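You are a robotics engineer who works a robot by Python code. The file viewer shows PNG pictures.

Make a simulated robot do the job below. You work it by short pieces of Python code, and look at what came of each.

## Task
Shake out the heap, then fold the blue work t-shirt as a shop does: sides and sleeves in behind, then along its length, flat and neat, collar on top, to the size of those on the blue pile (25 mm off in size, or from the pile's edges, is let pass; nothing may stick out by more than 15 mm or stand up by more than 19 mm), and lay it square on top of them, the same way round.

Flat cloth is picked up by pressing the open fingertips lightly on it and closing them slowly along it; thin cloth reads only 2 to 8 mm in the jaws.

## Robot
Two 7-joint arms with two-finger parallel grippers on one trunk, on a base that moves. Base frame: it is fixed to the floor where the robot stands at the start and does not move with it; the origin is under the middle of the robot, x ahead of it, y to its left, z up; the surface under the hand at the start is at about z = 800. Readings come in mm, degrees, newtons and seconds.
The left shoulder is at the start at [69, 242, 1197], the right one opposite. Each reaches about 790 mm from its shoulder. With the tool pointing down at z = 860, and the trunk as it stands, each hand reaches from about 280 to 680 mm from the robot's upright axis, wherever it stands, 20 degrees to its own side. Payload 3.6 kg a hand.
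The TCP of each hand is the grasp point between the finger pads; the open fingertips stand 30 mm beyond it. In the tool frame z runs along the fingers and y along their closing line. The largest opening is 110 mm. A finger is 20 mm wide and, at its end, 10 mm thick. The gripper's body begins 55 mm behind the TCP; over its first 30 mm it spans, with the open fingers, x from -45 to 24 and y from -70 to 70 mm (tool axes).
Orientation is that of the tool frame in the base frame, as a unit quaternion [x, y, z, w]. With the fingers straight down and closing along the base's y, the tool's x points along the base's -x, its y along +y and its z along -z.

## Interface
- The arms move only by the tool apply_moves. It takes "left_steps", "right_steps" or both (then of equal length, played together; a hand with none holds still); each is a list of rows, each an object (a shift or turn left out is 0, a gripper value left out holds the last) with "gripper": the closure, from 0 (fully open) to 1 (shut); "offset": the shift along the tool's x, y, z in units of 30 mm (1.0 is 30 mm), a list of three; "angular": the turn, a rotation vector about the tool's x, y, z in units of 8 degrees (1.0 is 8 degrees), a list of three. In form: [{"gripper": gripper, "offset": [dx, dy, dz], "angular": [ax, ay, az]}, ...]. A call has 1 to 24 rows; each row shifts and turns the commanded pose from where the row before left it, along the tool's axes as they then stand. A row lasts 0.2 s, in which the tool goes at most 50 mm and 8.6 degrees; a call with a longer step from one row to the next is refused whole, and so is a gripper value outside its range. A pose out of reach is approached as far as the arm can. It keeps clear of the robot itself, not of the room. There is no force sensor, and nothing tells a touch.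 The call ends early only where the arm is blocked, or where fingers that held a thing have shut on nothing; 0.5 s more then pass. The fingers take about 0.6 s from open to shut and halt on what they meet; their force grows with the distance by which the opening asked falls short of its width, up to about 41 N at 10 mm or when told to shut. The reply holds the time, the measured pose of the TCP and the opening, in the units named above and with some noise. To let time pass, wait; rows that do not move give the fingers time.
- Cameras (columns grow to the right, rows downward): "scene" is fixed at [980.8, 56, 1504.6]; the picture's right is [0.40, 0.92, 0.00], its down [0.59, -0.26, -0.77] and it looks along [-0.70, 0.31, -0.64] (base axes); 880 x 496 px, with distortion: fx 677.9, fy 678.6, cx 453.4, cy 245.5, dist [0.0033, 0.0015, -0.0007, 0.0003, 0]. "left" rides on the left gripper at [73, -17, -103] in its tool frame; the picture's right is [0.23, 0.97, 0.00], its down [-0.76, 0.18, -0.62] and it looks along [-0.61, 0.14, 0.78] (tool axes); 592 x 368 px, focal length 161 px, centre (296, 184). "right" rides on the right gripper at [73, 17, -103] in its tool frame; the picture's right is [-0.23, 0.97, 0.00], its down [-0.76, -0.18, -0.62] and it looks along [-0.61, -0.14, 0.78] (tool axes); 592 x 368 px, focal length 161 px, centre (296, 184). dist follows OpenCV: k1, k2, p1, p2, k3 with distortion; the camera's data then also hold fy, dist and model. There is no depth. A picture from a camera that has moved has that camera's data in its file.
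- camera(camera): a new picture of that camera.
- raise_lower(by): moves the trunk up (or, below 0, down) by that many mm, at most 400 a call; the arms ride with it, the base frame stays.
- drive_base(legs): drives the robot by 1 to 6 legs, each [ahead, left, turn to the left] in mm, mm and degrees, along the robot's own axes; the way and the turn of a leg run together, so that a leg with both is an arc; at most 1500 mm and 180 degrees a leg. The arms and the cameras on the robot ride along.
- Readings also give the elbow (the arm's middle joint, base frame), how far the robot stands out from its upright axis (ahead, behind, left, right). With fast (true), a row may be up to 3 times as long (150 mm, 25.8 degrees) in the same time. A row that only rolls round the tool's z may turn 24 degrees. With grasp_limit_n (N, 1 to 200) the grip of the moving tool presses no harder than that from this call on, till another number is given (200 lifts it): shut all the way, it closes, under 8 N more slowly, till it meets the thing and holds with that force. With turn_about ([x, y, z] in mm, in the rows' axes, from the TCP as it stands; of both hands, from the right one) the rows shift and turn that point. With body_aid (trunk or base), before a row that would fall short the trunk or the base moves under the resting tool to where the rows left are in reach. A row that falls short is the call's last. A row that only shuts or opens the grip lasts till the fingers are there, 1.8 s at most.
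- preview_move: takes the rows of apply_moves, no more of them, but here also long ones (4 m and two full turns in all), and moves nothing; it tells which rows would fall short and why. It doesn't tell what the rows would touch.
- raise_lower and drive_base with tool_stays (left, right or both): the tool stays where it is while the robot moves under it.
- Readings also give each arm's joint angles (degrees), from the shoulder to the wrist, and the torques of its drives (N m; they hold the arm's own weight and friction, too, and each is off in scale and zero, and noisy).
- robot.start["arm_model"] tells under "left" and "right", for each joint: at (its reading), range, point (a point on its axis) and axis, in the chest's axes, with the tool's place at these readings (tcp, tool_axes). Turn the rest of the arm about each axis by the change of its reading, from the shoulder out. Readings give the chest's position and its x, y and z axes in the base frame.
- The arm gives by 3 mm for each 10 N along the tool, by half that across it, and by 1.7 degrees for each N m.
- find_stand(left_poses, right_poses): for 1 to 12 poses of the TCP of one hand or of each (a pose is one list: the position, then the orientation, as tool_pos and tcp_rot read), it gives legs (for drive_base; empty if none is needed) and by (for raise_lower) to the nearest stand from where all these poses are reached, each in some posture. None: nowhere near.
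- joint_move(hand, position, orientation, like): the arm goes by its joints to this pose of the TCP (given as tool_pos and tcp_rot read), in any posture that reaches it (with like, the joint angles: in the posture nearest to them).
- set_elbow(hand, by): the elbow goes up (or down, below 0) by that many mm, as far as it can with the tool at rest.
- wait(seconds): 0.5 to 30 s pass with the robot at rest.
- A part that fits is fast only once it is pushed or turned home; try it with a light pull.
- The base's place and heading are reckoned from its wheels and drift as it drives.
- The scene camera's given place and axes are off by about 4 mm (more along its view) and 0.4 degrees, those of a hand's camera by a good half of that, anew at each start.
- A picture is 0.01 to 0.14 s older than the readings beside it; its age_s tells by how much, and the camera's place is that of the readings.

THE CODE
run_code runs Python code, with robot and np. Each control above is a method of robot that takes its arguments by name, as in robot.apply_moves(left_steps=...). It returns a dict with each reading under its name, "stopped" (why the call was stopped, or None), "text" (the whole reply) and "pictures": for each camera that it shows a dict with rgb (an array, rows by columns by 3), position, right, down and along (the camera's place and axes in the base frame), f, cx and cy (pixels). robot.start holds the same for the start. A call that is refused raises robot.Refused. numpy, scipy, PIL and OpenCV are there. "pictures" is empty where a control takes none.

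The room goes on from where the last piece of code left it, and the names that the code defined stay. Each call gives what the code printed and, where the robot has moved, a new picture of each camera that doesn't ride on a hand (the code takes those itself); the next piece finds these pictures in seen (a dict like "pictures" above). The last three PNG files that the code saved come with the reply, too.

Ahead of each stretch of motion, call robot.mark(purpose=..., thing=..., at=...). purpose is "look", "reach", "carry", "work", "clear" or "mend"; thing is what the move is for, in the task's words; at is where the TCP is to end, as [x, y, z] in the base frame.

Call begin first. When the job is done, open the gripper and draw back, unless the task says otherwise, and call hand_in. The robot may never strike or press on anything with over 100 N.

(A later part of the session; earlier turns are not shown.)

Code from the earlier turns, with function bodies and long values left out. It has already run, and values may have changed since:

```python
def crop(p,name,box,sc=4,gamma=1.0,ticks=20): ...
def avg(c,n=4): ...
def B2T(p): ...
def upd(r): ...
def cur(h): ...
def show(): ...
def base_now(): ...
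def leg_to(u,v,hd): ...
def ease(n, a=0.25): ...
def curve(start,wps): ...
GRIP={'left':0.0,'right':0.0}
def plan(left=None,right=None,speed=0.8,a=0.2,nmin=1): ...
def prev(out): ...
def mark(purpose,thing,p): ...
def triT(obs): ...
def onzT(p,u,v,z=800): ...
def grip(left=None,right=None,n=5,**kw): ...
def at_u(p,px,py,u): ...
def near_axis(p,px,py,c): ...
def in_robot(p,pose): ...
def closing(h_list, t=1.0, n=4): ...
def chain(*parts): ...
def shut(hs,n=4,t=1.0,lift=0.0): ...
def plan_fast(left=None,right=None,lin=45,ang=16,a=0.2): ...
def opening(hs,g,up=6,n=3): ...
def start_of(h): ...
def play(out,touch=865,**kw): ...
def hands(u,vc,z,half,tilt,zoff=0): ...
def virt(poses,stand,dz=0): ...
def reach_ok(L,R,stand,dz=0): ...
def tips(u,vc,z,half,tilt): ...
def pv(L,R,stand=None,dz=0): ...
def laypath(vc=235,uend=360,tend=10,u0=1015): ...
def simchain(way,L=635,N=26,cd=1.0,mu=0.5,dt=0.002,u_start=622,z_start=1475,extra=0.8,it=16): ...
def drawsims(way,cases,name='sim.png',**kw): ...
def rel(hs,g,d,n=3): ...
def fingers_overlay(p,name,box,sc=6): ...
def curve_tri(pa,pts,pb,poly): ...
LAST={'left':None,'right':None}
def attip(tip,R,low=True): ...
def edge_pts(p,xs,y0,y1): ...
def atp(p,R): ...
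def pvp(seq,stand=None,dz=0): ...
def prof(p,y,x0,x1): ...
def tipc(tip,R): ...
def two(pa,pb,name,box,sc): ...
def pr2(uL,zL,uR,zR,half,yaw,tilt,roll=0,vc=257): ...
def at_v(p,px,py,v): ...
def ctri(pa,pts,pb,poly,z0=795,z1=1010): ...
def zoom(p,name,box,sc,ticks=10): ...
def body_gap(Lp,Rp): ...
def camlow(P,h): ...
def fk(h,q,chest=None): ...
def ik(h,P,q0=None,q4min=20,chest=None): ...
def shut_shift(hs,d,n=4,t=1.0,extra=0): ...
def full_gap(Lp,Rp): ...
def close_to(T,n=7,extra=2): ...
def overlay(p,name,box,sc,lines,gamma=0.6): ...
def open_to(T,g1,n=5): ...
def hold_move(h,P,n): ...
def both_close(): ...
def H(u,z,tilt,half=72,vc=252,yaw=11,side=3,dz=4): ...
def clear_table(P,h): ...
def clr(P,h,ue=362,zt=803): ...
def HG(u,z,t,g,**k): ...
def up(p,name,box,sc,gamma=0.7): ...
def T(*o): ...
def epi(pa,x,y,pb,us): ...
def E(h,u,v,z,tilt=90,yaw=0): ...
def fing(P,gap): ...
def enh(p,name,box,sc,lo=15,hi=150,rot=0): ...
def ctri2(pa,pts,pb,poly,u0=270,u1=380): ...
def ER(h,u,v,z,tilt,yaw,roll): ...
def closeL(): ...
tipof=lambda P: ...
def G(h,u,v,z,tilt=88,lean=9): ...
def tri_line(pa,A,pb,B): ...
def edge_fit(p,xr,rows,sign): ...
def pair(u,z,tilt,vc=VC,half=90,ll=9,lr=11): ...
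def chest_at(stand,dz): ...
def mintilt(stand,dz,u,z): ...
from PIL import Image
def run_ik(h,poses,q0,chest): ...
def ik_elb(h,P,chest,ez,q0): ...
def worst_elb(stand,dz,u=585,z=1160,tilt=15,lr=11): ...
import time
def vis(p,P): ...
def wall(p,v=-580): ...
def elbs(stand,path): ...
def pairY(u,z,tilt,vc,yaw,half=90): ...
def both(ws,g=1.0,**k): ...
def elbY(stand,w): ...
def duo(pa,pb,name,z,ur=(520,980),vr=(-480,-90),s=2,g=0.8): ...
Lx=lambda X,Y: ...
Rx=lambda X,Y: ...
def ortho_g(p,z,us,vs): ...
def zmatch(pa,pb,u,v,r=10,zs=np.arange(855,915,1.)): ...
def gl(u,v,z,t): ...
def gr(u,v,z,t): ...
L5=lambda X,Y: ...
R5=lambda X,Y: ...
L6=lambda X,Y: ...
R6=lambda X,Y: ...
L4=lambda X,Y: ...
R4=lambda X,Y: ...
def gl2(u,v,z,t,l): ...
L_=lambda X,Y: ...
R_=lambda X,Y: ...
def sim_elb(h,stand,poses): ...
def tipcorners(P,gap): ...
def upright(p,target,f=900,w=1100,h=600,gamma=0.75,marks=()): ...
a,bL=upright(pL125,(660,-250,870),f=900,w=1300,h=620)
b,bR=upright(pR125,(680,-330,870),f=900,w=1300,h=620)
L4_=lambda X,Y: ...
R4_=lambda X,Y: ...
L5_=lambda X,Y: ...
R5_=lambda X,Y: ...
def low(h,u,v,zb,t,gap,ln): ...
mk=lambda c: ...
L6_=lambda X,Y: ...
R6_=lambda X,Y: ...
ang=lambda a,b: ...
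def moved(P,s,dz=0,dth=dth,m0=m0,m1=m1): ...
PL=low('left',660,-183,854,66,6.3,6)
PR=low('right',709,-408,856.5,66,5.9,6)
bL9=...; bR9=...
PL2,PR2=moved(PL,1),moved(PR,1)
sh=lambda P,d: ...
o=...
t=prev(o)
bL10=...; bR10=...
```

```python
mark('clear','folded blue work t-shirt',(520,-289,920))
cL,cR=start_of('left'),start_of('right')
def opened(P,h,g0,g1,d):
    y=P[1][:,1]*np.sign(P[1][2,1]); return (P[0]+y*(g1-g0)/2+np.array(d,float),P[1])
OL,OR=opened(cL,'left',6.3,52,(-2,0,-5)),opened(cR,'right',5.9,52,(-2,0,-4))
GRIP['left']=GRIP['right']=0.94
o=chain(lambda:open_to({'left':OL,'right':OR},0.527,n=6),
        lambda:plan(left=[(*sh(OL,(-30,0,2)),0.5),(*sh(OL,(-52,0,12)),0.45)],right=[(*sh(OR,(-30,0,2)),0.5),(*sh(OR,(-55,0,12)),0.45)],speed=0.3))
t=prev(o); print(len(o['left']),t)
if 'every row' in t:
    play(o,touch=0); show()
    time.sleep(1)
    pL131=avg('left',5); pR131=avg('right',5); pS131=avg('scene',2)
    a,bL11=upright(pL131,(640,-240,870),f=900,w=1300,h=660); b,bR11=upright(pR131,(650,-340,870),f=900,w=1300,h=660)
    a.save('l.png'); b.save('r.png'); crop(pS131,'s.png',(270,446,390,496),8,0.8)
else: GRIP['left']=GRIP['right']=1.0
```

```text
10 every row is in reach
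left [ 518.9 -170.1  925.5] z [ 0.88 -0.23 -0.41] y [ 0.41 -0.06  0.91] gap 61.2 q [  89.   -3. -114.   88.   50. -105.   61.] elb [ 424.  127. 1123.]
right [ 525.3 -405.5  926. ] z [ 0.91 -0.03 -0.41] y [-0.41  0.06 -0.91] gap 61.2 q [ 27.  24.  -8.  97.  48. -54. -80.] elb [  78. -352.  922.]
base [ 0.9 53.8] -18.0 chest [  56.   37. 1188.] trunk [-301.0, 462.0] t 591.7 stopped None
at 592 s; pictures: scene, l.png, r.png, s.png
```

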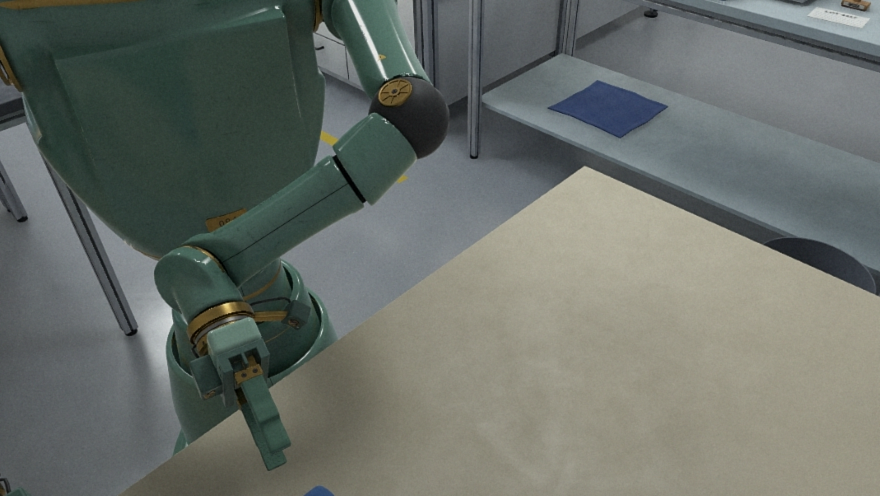

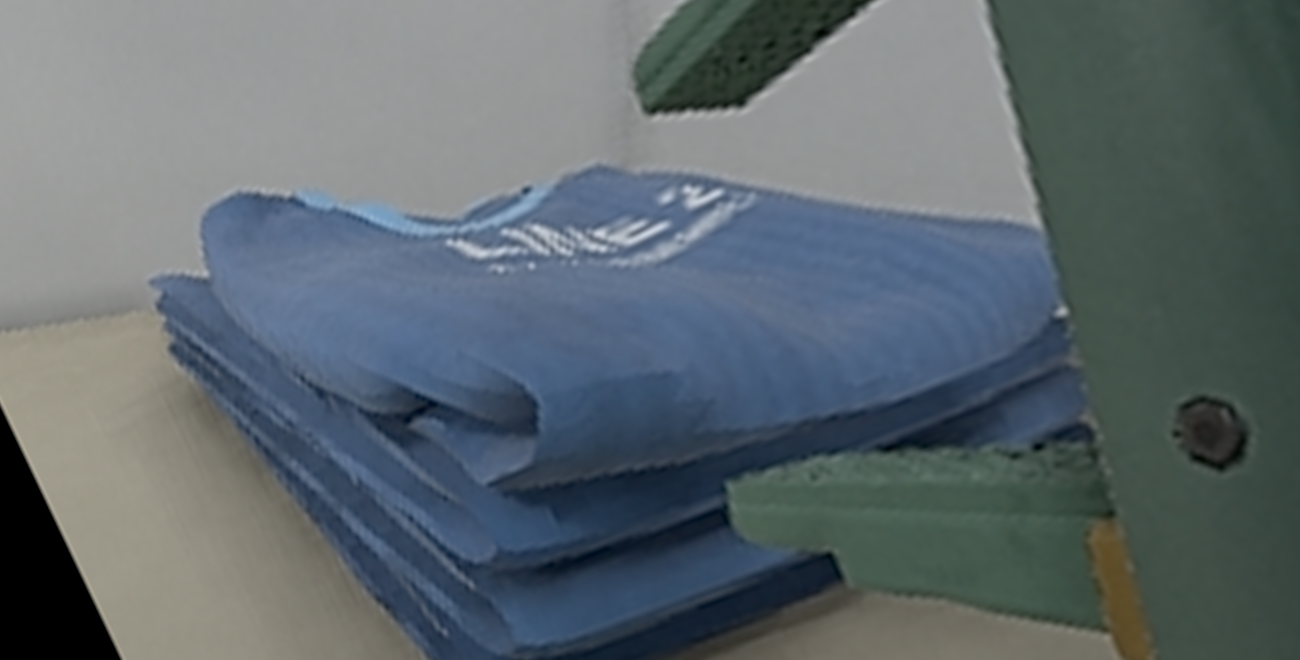

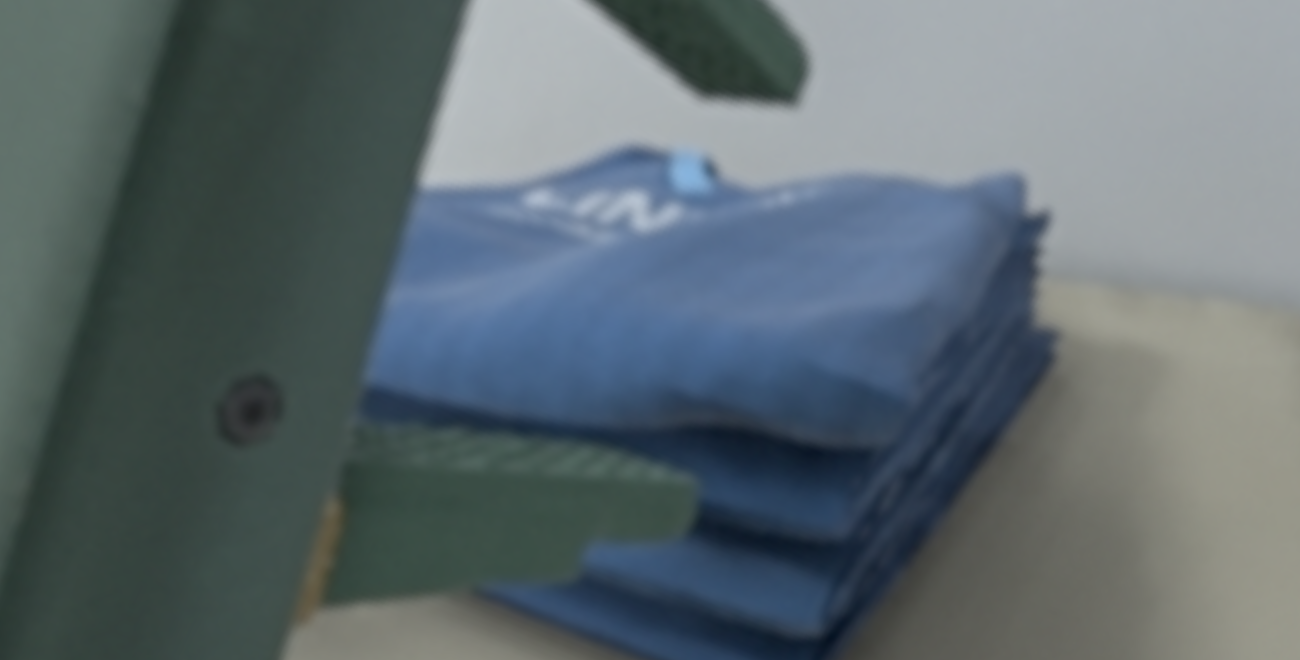

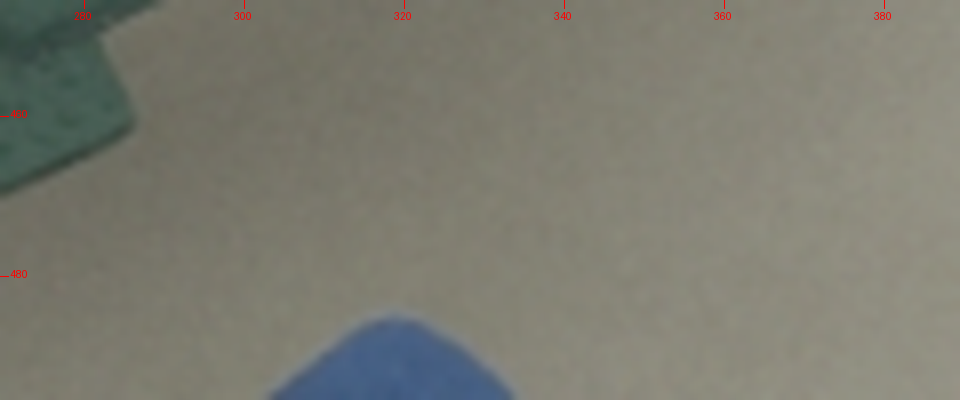

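```python
mark('clear','folded blue work t-shirt',(600,-284,1075))
V=pairY(622,1050,26,-284,0)
o=plan(left=[(*gl(560,-182,975,48),0.3),(*V[0],0.0)],right=[(*gr(565,-392,975,48),0.3),(*V[1],0.0)],speed=0.7)
t=prev(o); print(len(o['left']),t)
if 'every row' in t:
    play(o); show()
    pL132=avg('left',6); pR132=avg('right',6)
    up(pL132,'l.png',(200,20,460,220),5.4,0.8)
    up(pR132,'r.png',(132,20,392,220),5.4,0.8)
    duo(pL132,pR132,'o.png',880,ur=(530,980))
```

```text
8 every row is in reach
left [ 609.  -188.8 1076.6] z [ 0.43 -0.16 -0.89] y [ 0.9  -0.    0.44] gap 109.5 q [101.  -6. -81.  50.  95. -99.  12.] elb [ 420.  108. 1205.]
right [ 609.  -379.1 1076.3] z [ 0.42  0.19 -0.88] y [-0.9  -0.   -0.43] gap 109.9 q [  85.   16.  -29.   47.   88. -113.  -60.] elb [ 264. -361. 1137.]
base [ 0.8 53.8] -18.0 chest [  56.   37. 1188.] trunk [-301.0, 462.0] t 593.8 stopped None
at 594 s; pictures: scene, l.png, r.png, o.png
```

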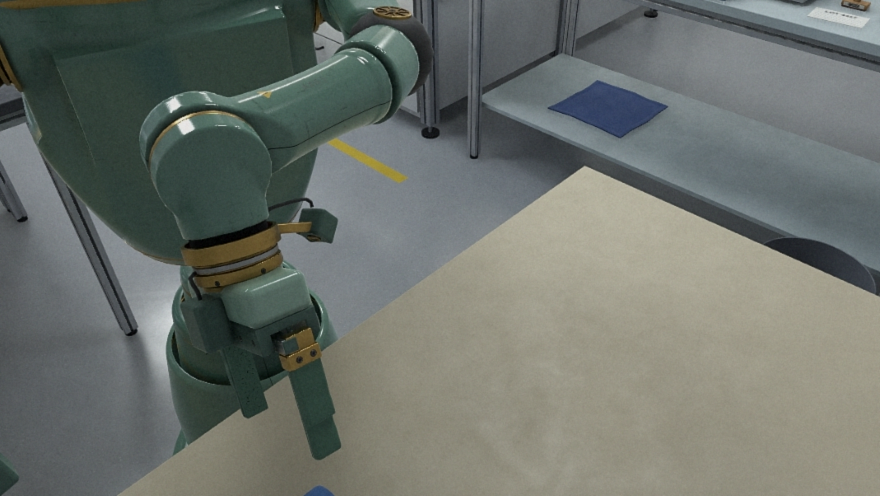

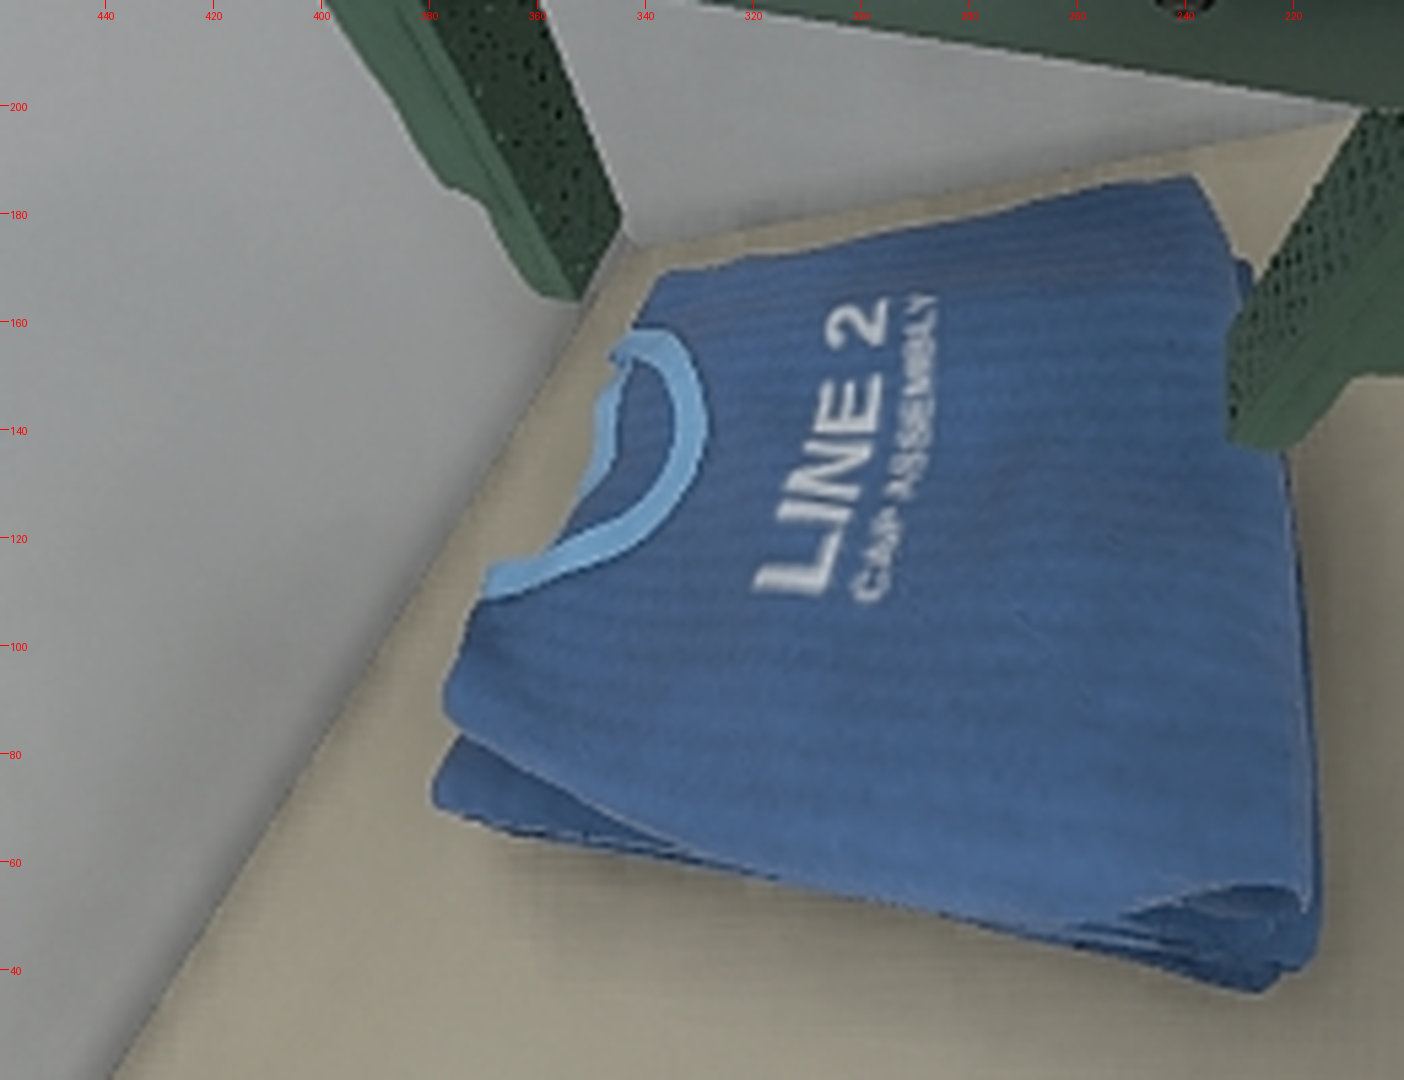

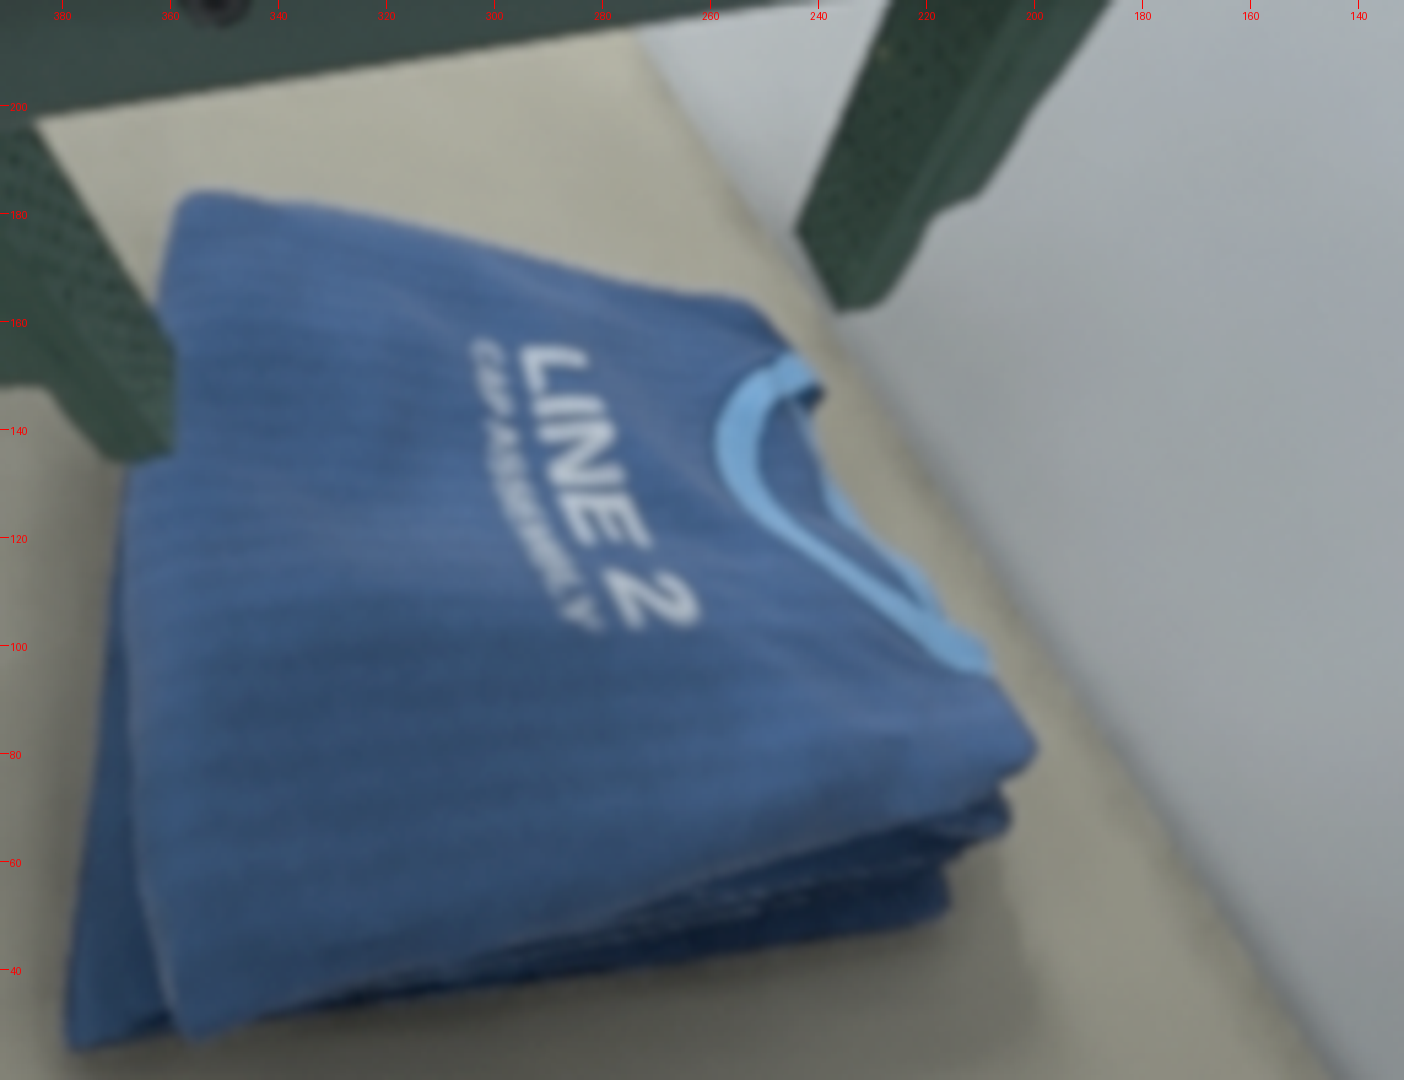

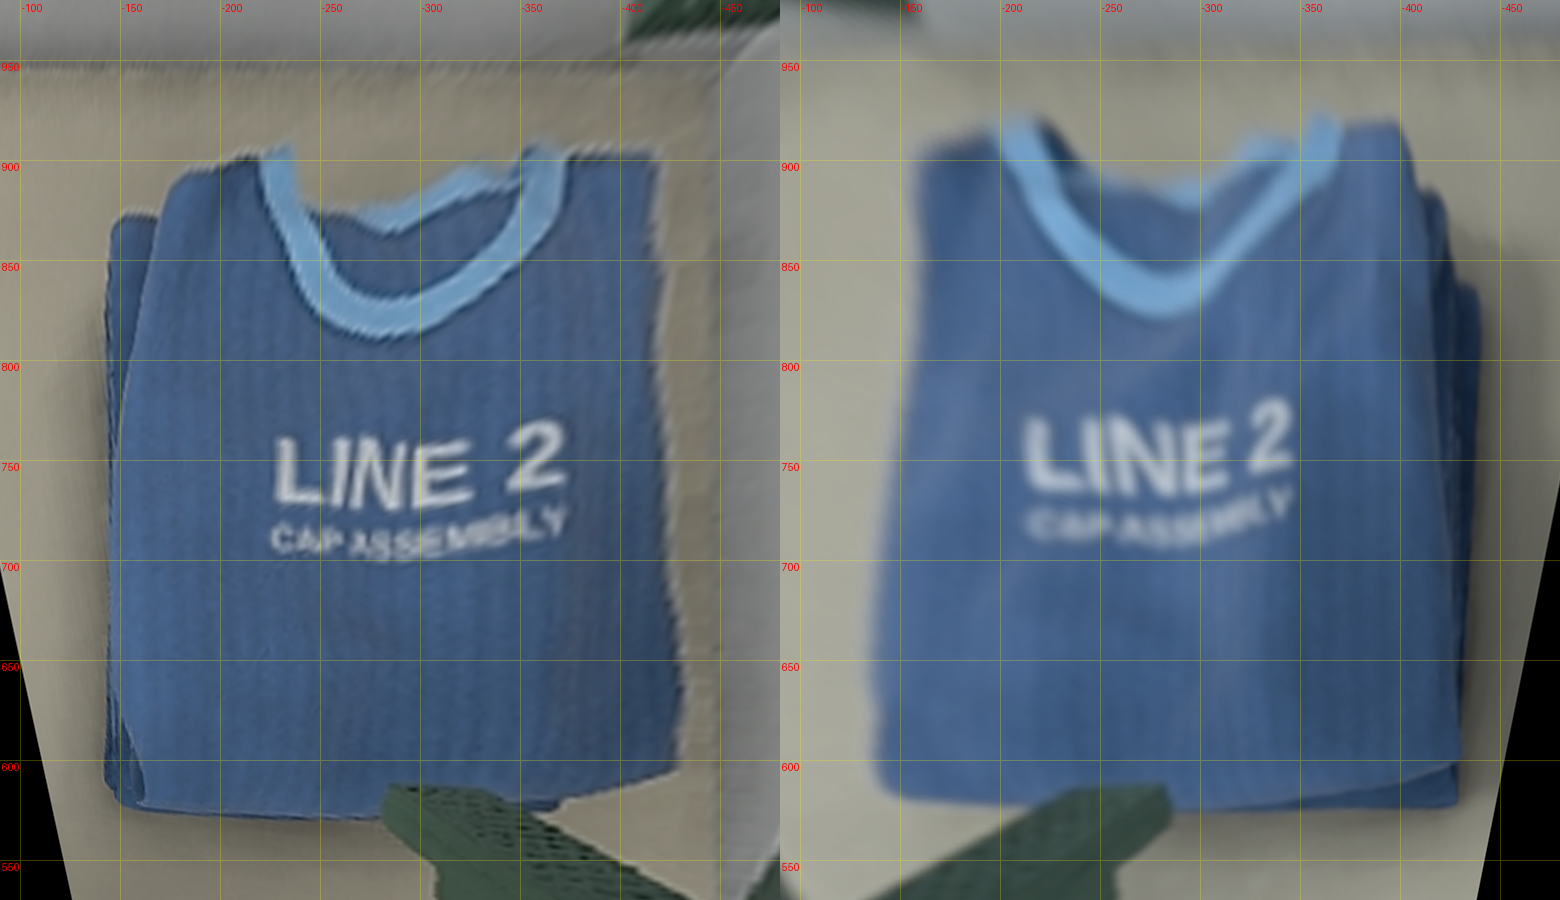

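```python
L_=lambda X,Y:(pL132,460-X/5.4-.5,220-Y/5.4-.5); R_=lambda X,Y:(pR132,392-X/5.4-.5,220-Y/5.4-.5)
for nm,*obs in [('L neck base',L_(480,600),R_(793,351),bL11(293,192)),('L neck pt',L_(488,566),R_(826,392)),('L shoulder',L_(445,700),R_(750,300)),('L shoulder low',L_(447,690),bL11(215,203)),
   ('R shoulder',L_(665,272),R_(1038,745),bL11(600,166),bR11(1018,175)),('R neck base',L_(633,328),R_(990,675)),('R neck pt',L_(610,355),R_(985,642)),('front neck',L_(709,420),R_(716,450)),
   ('L corner',L_(823,595),R_(522,350)),('L top',L_(755,580),R_(585,352)),('2 br',L_(886,298),R_(630,628)),('2 top',L_(828,325),R_(698,605)),('Y',L_(935,298),R_(585,630)),('C',L_(880,598),R_(478,342)),
   ('fold L',L_(1303,905),bL11(538,430)),('fold R',L_(1192,177),R_(195,1042),bR11(885,440)),
   ('pile far L',L_(432,800),bL11(150,280)),('pile far R',R_(1010,825),bR11(1048,214)),('pile near R',R_(75,1048),bR11(845,540))]:
    print(nm,T(*obs))
for u in(745,712):
    print(u,[(v,)+zmatch(pL132,pR132,u,v,13,np.arange(872,915,1.)) for v in range(-226,-360,-16)])
print(B2T(pL131['position']).round(),B2T(pR131['position']).round())
```

```text
L neck base ([889.0, -215.0, 891.0], [1.3, 6.5, 5.6])
L neck pt ([905.0, -232.0, 886.0], [3.4, 3.4])
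L shoulder ([879.0, -176.0, 893.0], [3.9, 3.9])
L shoulder low ([885.0, -182.0, 885.0], [0.1, 0.1])
R shoulder ([891.0, -405.0, 892.0], [4.1, 7.2, 7.2, 3.4])
R neck base ([903.0, -374.0, 884.0], [4.3, 4.3])
R neck pt ([916.0, -360.0, 880.0], [5.2, 5.2])
front neck ([795.0, -288.0, 907.0], [2.5, 2.5])
L corner ([729.0, -225.0, 887.0], [3.0, 3.0])
L top ([757.0, -227.0, 892.0], [4.0, 4.0])
2 br ([731.0, -356.0, 899.0], [3.0, 3.0])
2 top ([762.0, -348.0, 896.0], [4.7, 4.7])
Y ([710.0, -356.0, 897.0], [6.4, 6.4])
C ([706.0, -224.0, 888.0], [3.6, 3.6])
fold L ([579.0, -160.0, 879.0], [0.7, 0.7])
fold R ([599.0, -430.0, 875.0], [3.9, 4.8, 2.8])
pile far L ([904.0, -153.0, 849.0], [0.4, 0.4])
pile far R ([881.0, -421.0, 879.0], [0.5, 0.5])
pile near R ([581.0, -425.0, 857.0], [1.1, 1.1])
745 [(-226, 889.0, 0.74), (-242, 889.0, 0.66), (-258, 914.0, 0.57), (-274, 899.0, 0.41), (-290, 883.0, 0.57), (-306, 914.0, 0.65), (-322, 914.0, 0.81), (-338, 914.0, 0.39), (-354, 897.0, 0.75)]
712 [(-226, 913.0, 0.5), (-242, 872.0, 0.32), (-258, 872.0, 0.2), (-274, 872.0, 0.32), (-290, 914.0, 0.02), (-306, 898.0, 0.24), (-322, 914.0, 0.72), (-338, 914.0, 0.46), (-354, 876.0, 0.64)]
[438. -74. 950.] [ 422. -475.  950.]
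at 594 s; pictures: none, as the robot has not moved
```

```python
a,bLa=upright(pL131,(860,-270,880),f=2400,w=1400,h=520); b,bRa=upright(pR131,(860,-300,880),f=2400,w=1400,h=520)
c,bLb=upright(pL132,(870,-280,880),f=1900,w=1400,h=620); d,bRb=upright(pR132,(870,-290,880),f=1900,w=1400,h=620)
def stack(x,y,n):
    im=Image.new('RGB',(x.width,x.height+y.height)); im.paste(x,(0,0)); im.paste(y,(0,x.height)); im.save(n)
stack(a,c,'l.png'); stack(b,d,'r.png')
```

```text
at 594 s; pictures: l.png, r.png
```

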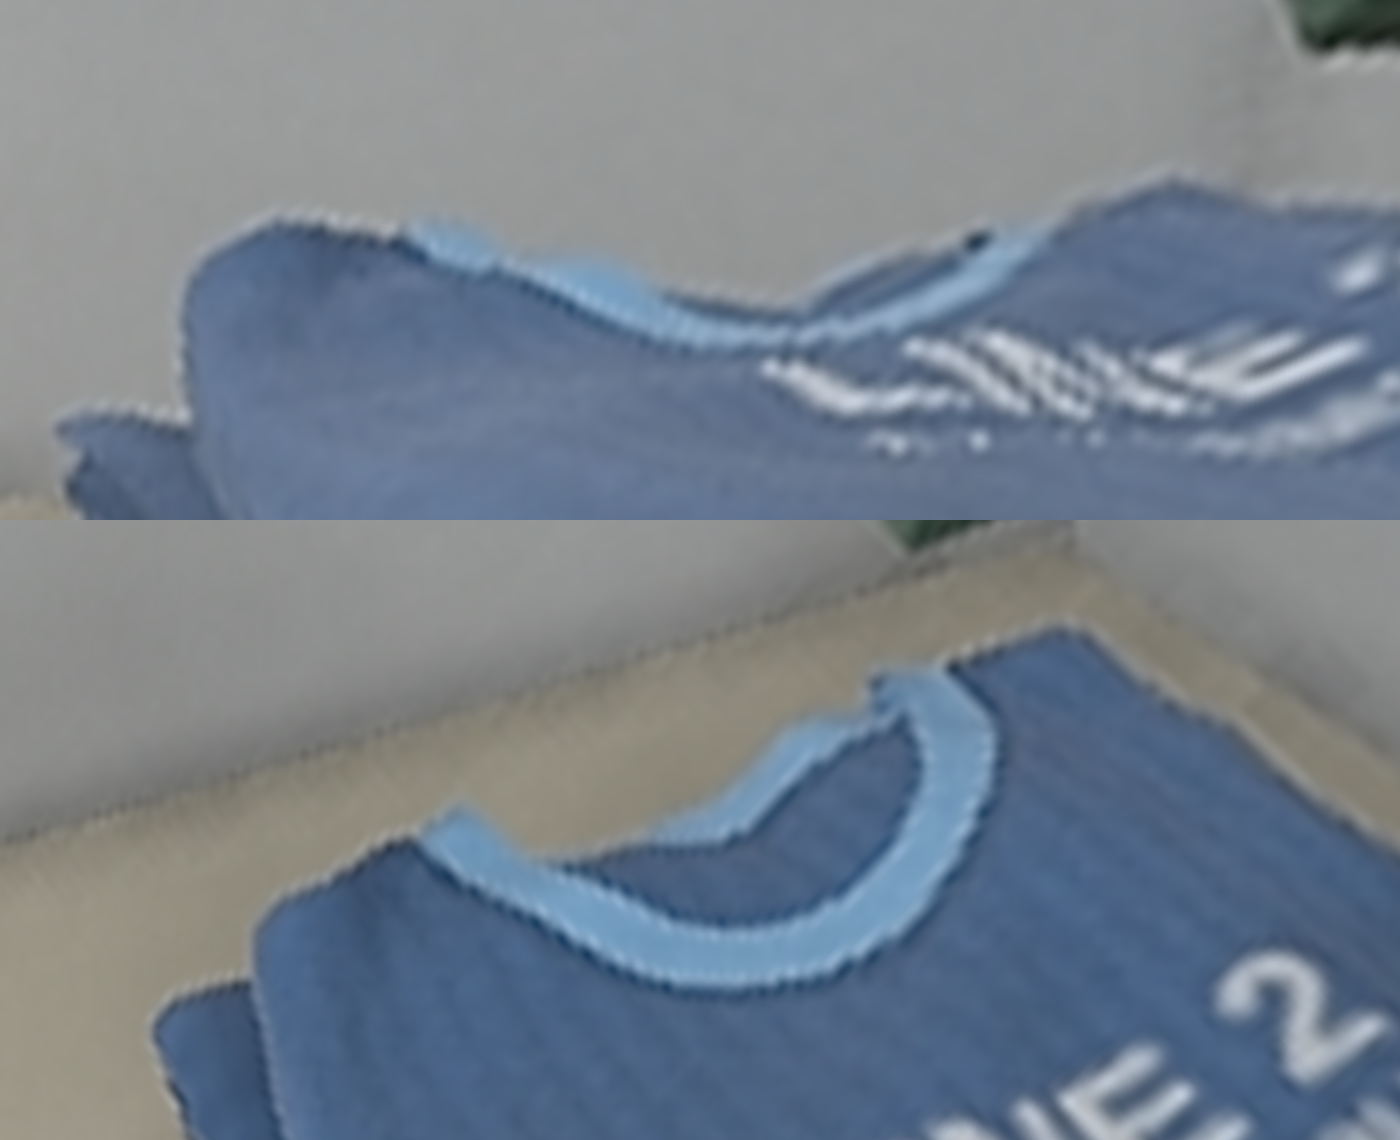

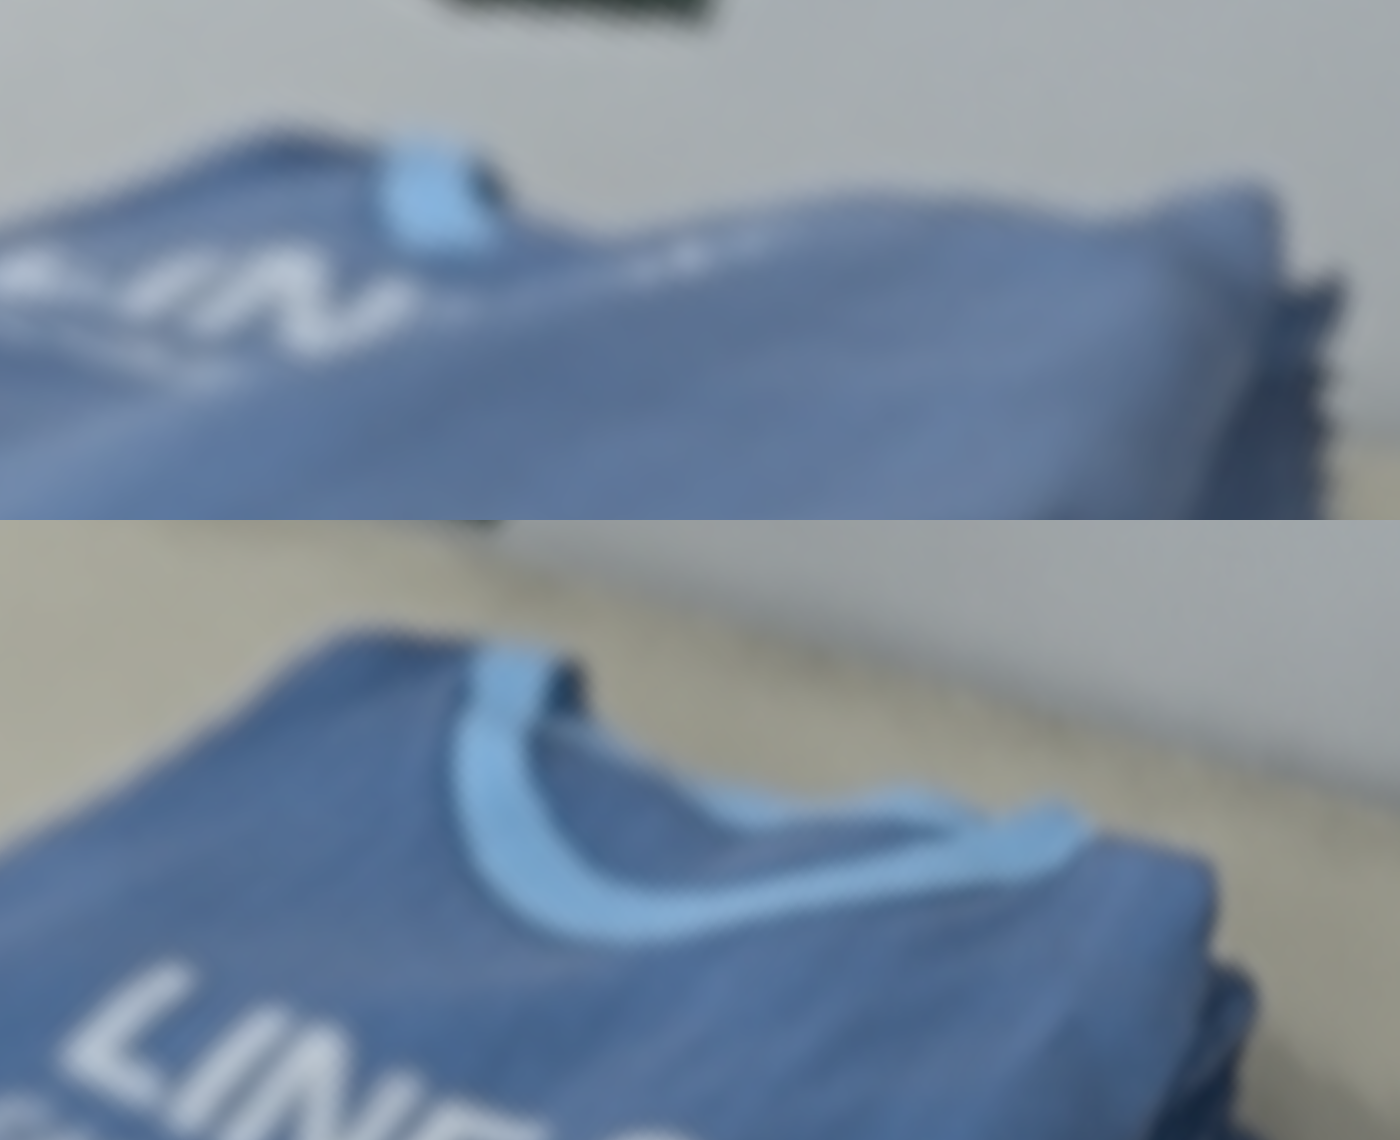

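```python
B_=(237,22,-15)
mark('reach','collar end of the blue work t-shirt',(860,-284,1076))
r=upd(robot.drive_base(legs=[leg_to(*B_)])); LAST['left']=LAST['right']=None
show()
pL133=avg('left',6); pR133=avg('right',6)
up(pL133,'l.png',(0,0,360,230),4,0.8)
up(pR133,'r.png',(232,0,592,230),4,0.8)
duo(pL133,pR133,'o.png',870,ur=(530,980))
```

```text
left [ 860.4 -188.3 1076.6] z [ 0.44 -0.13 -0.89] y [0.9  0.05 0.44] gap 109.5 q [101.  -6. -81.  50.  95. -99.  12.] elb [ 656.   98. 1205.]
right [ 870.6 -378.7 1075.8] z [ 0.42  0.21 -0.88] y [-0.9  -0.05 -0.44] gap 109.9 q [  84.   16.  -29.   48.   88. -113.  -60.] elb [ 525. -379. 1136.]
base [248.2  22.1] -14.6 chest [ 297.    8. 1188.] trunk [-301.0, 462.0] t 597.9 stopped None
at 598 s; pictures: scene, l.png, r.png, o.png
```

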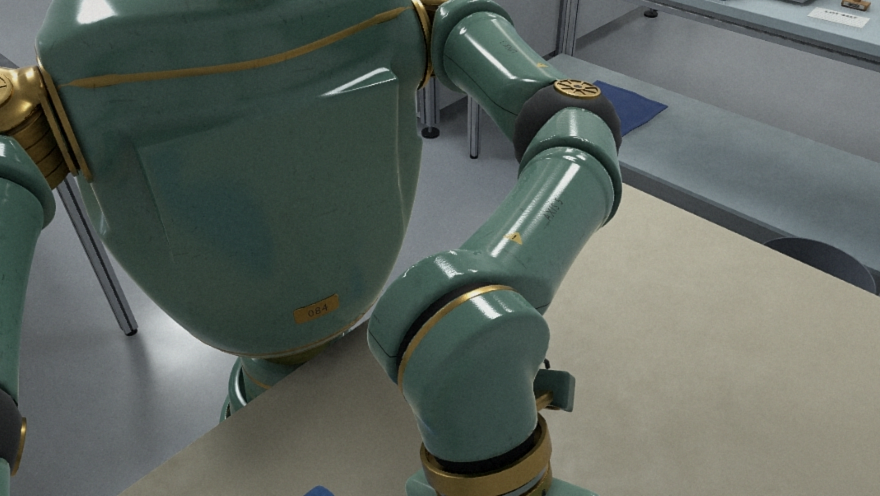

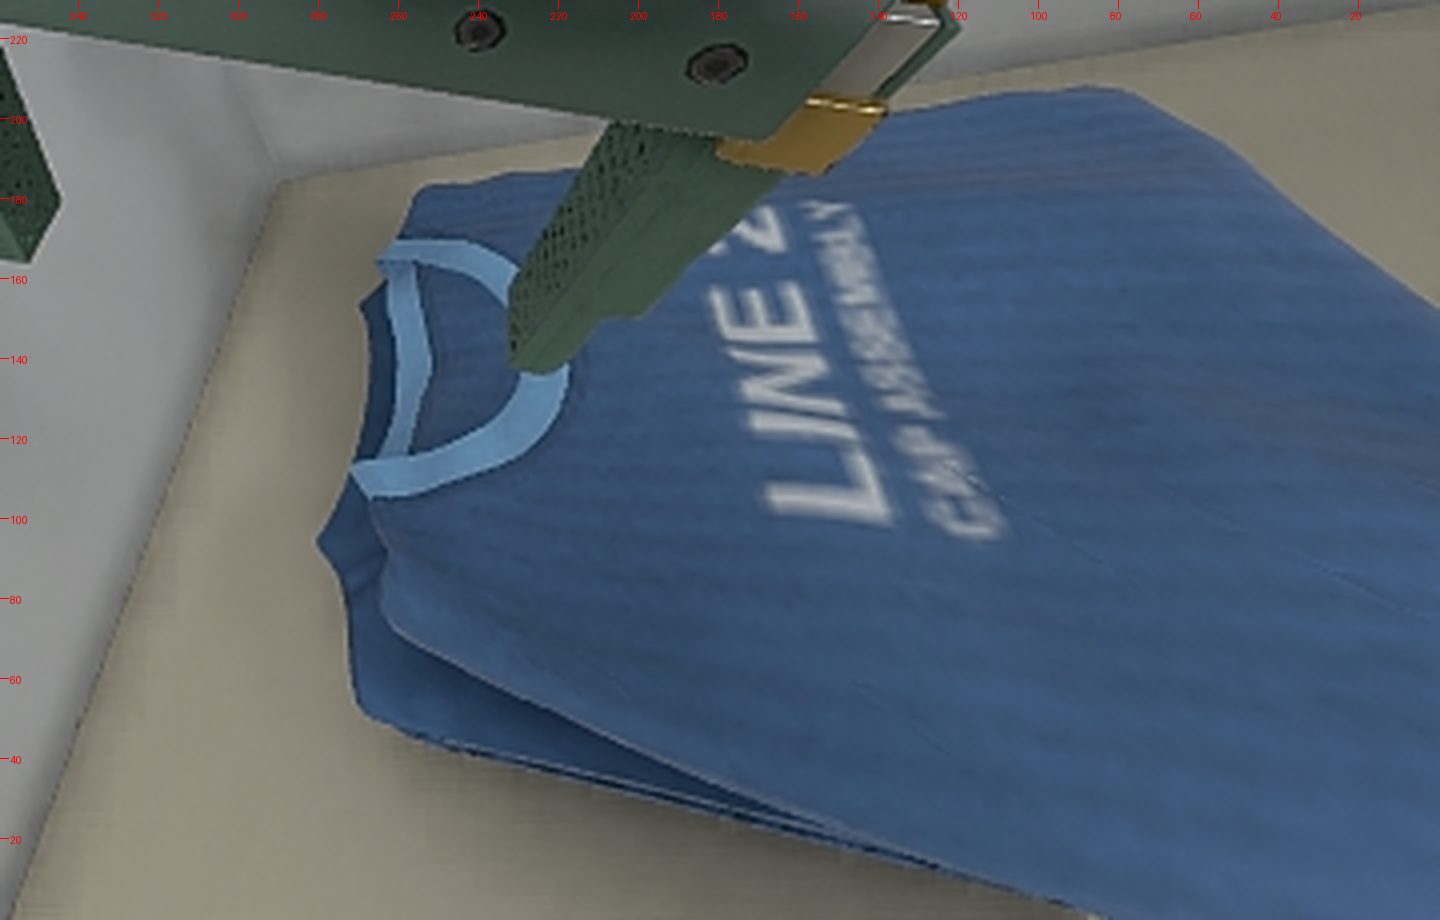

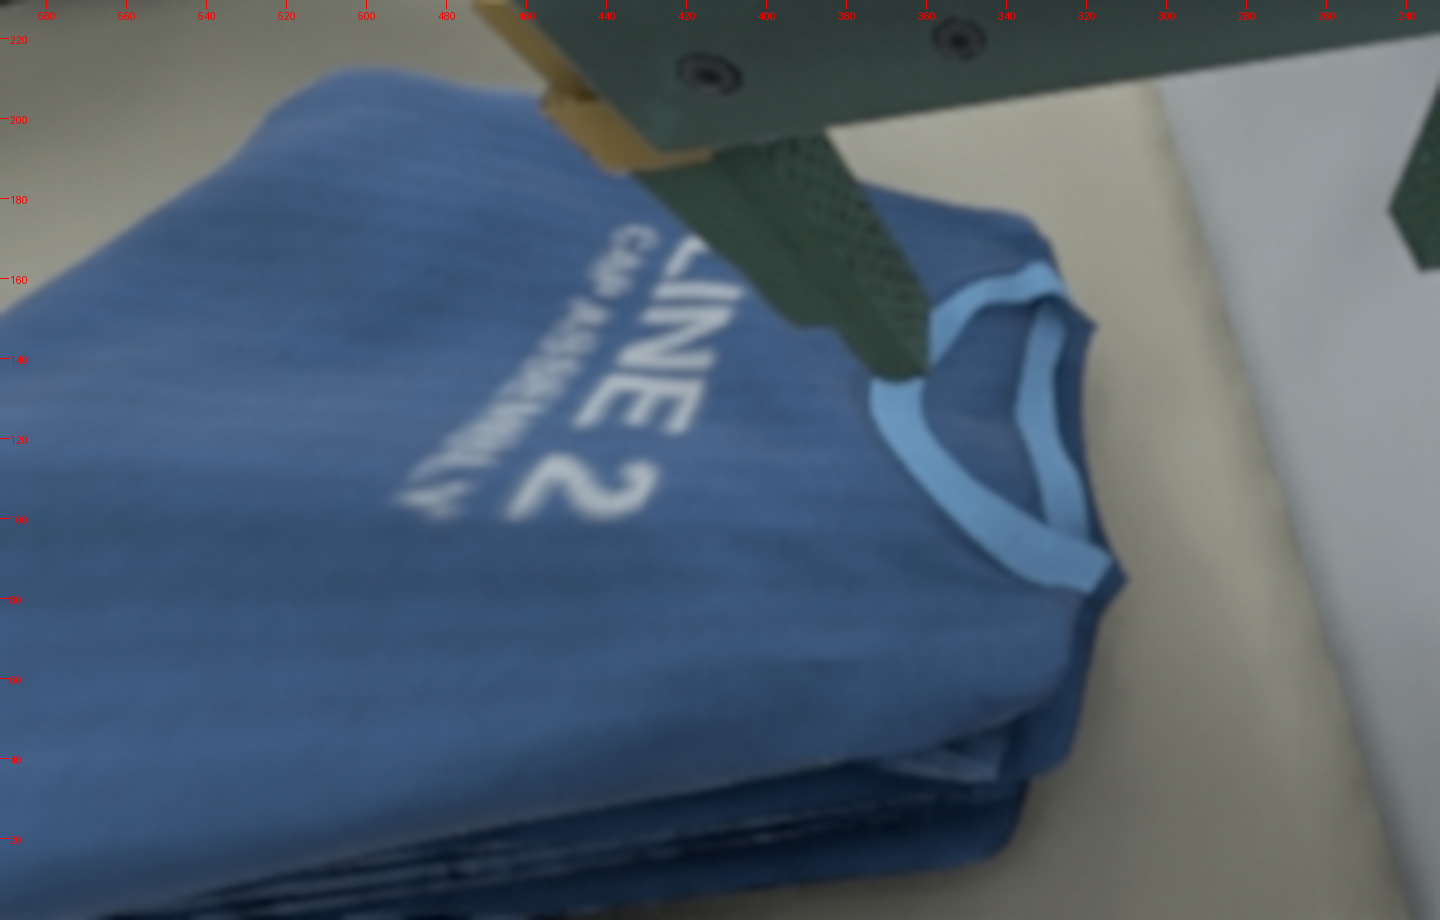

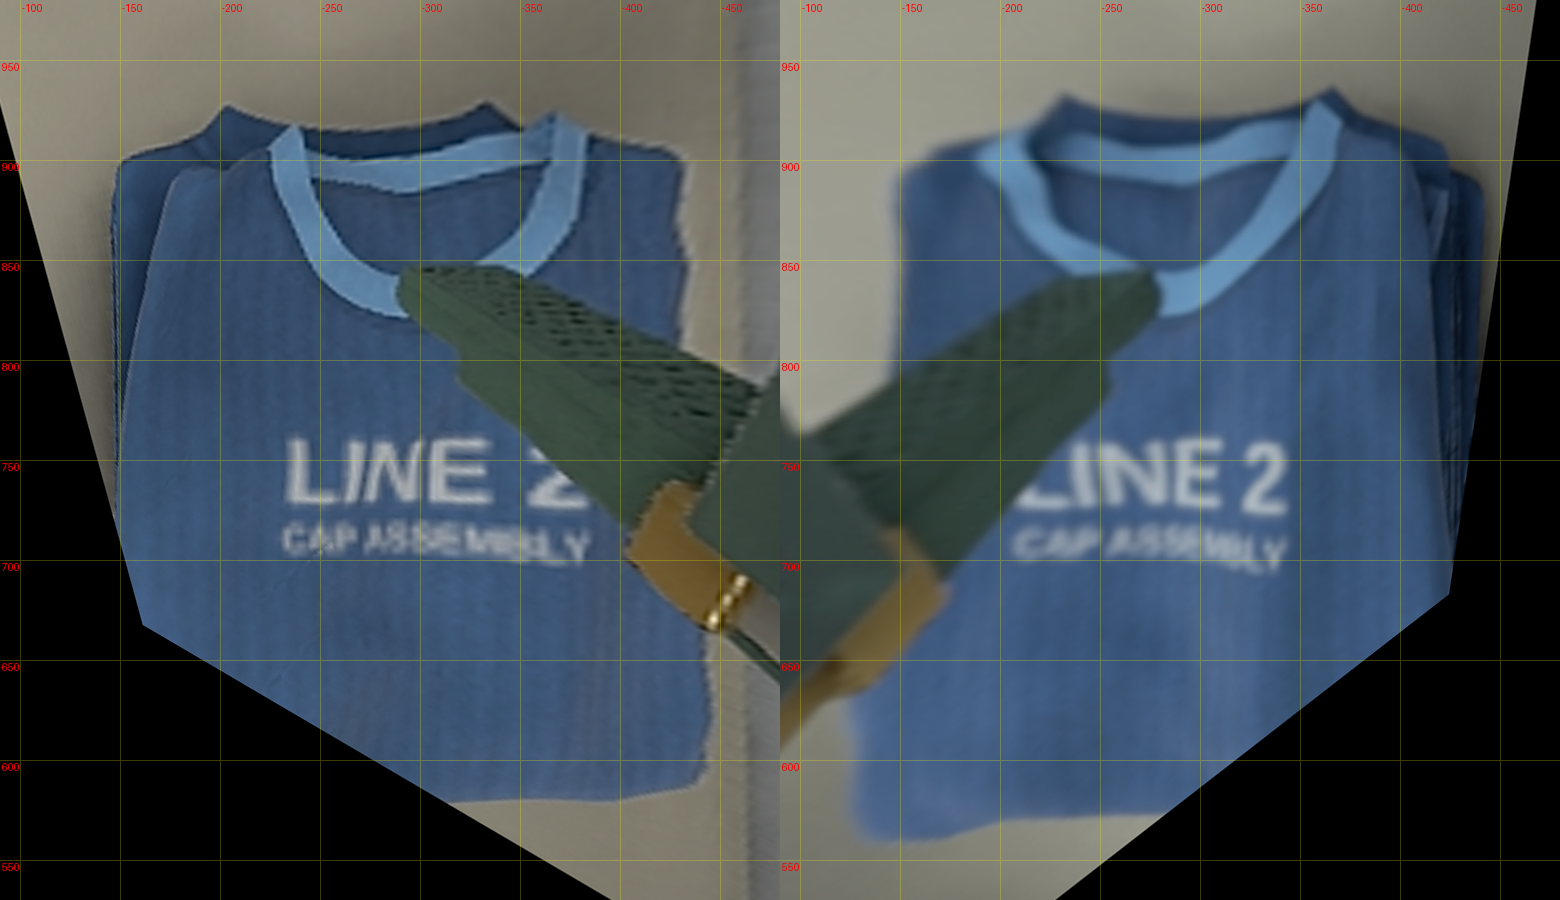

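```python
L_=lambda X,Y:(pL133,360-X/4-.5,230-Y/4-.5); R_=lambda X,Y:(pR133,592-X/4-.5,230-Y/4-.5)
for nm,*obs in [('pile L neck',L_(316,542),R_(1098,325)),('pile R neck',L_(359,305),R_(1129,577)),('L neck pt',L_(348,466),R_(1068,297)),('R neck pt',L_(376,261),R_(1114,557)),
   ('L neck base',L_(370,497),R_(1046,262)),('R neck base',L_(398,240),R_(1091,592)),('L shoulder',L_(384,618),R_(1028,217)),('R shoulder',L_(420,187),R_(1052,700)),
   ('back neck seam',L_(432,372),R_(1016,412)),('back neck edge',L_(398,385),R_(1053,400)),
   ('C',L_(1000,535),R_(618,230)),('Y',L_(848,206),R_(400,500)),('2 bl',L_(785,252),R_(545,455)),('E br',L_(800,283),R_(578,425)),('E tr',L_(710,290),R_(686,432))]:
    print(nm,T(*obs))
print('pile corners',onzT(*L_(360,712),852).round(),onzT(*R_(1066,765),857).round())
print('hem R corner',[onzT(*R_(998,778),z).round() for z in(868,876)],'rim next to it',[onzT(*R_(990,728),z).round() for z in(876,886)])
for u in(745,712):
    print(u,[(v,)+zmatch(pL133,pR133,u,v,13,np.arange(872,915,1.)) for v in range(-230,-360,-16)])
```

```text
pile L neck ([941.0, -212.0, 846.0], [2.2, 2.2])
pile R neck ([944.0, -356.0, 844.0], [3.0, 3.0])
L neck pt ([911.0, -230.0, 887.0], [0.4, 0.4])
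R neck pt ([924.0, -361.0, 878.0], [3.6, 3.6])
L neck base ([896.0, -214.0, 896.0], [0.1, 0.1])
R neck base ([912.0, -375.0, 880.0], [4.0, 4.0])
L shoulder ([887.0, -174.0, 891.0], [0.1, 0.1])
R shoulder ([897.0, -409.0, 889.0], [1.0, 1.0])
back neck seam ([886.0, -291.0, 868.0], [2.0, 2.0])
back neck edge ([904.0, -283.0, 868.0], [2.8, 2.8])
C ([708.0, -226.0, 885.0], [1.4, 1.4])
Y ([709.0, -352.0, 898.0], [0.2, 0.2])
2 bl ([733.0, -334.0, 892.0], [0.9, 0.9])
E br ([733.0, -320.0, 888.0], [1.0, 1.0])
E tr ([764.0, -320.0, 886.0], [1.2, 1.2])
pile corners [ 905. -152.  852.] [ 912. -420.  857.]
hem R corner [array([ 886., -423.,  868.]), array([ 884., -425.,  876.])] rim next to it [array([ 881., -412.,  876.]), array([ 879., -414.,  886.])]
745 [(-230, 872.0, 0.68), (-246, 889.0, 0.88), (-262, 888.0, 0.48), (-278, 905.0, 0.72), (-294, 882.0, 0.88), (-310, 884.0, 0.82), (-326, 891.0, 0.81), (-342, 894.0, 0.55), (-358, 898.0, 0.58)]
712 [(-230, 886.0, 0.92), (-246, 884.0, 0.96), (-262, 883.0, 0.96), (-278, 881.0, 0.94), (-294, 881.0, 0.95), (-310, 892.0, 0.94), (-326, 893.0, 0.95), (-342, 898.0, 0.87), (-358, 898.0, 0.96)]
at 598 s; pictures: none, as the robot has not moved
```

```python
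def rearpose(h,u,v,zb,t,gap,ln): return low(h,u,v,zb,t,gap,ln)   # rear finger = lower finger
best={}
for h,u,v,zb,gap,lns in(('left',868,-212,861,42,(20,)),('right',876,-391,868,36,(9,))):
    for t_ in range(12,34,2):
        P=rearpose(h,u,v,zb,t_,gap,lns[0]); r_=pv([P] if h=='left' else None,[P] if h=='right' else None)
        if 'every' in r_: best[h]=t_+1; print(h,t_,tipcorners(P,gap).round().tolist()); break
HL=rearpose('left',868,-212,897,best['left'],42,20); HR=rearpose('right',876,-391,897,best['right'],36,9)
mark('reach','shoulders of the blue work t-shirt',(880,-297,905))
o=plan(left=[(*HL,0.62)],right=[(*HR,0.67)],speed=0.6); t=prev(o); print(len(o['left']),t,full_gap(HL,HR))
if 'every row' in t:
    play(o,touch=0); show()
    pL134=avg('left',5); pR134=avg('right',5)
    up(pL134,'l.png',(215,60,365,215),6.5,0.7)
    up(pR134,'r.png',(230,60,380,215),6.5,0.7)
```

```text
left 16 [[873.0, -221.0, 870.0], [875.0, -203.0, 864.0], [863.0, -221.0, 868.0], [865.0, -203.0, 861.0], [913.0, -221.0, 882.0], [915.0, -203.0, 875.0], [923.0, -221.0, 885.0], [925.0, -203.0, 878.0]]
right 20 [[909.0, -381.0, 887.0], [910.0, -401.0, 884.0], [919.0, -381.0, 890.0], [920.0, -401.0, 887.0], [875.0, -381.0, 874.0], [877.0, -401.0, 871.0], [866.0, -381.0, 871.0], [867.0, -401.0, 868.0]]
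5 every row is in reach 85.0
left [ 884.6 -202.1  935.6] z [ 0.28 -0.34 -0.9 ] y [0.96 0.   0.29] gap 41.3 q [ 86. -10. -75.  31.  88. -73. -18.] elb [ 642.   81. 1127.]
right [ 880.9 -396.   935.9] z [ 0.36  0.15 -0.92] y [-0.93  0.   -0.36] gap 36.0 q [ 80.  12. -32.  28.  74. -90. -77.] elb [ 531. -354. 1111.]
base [248.   22.1] -14.6 chest [ 296.    8. 1188.] trunk [-301.0, 462.0] t 599.5 stopped None
at 599 s; pictures: scene, l.png, r.png
```

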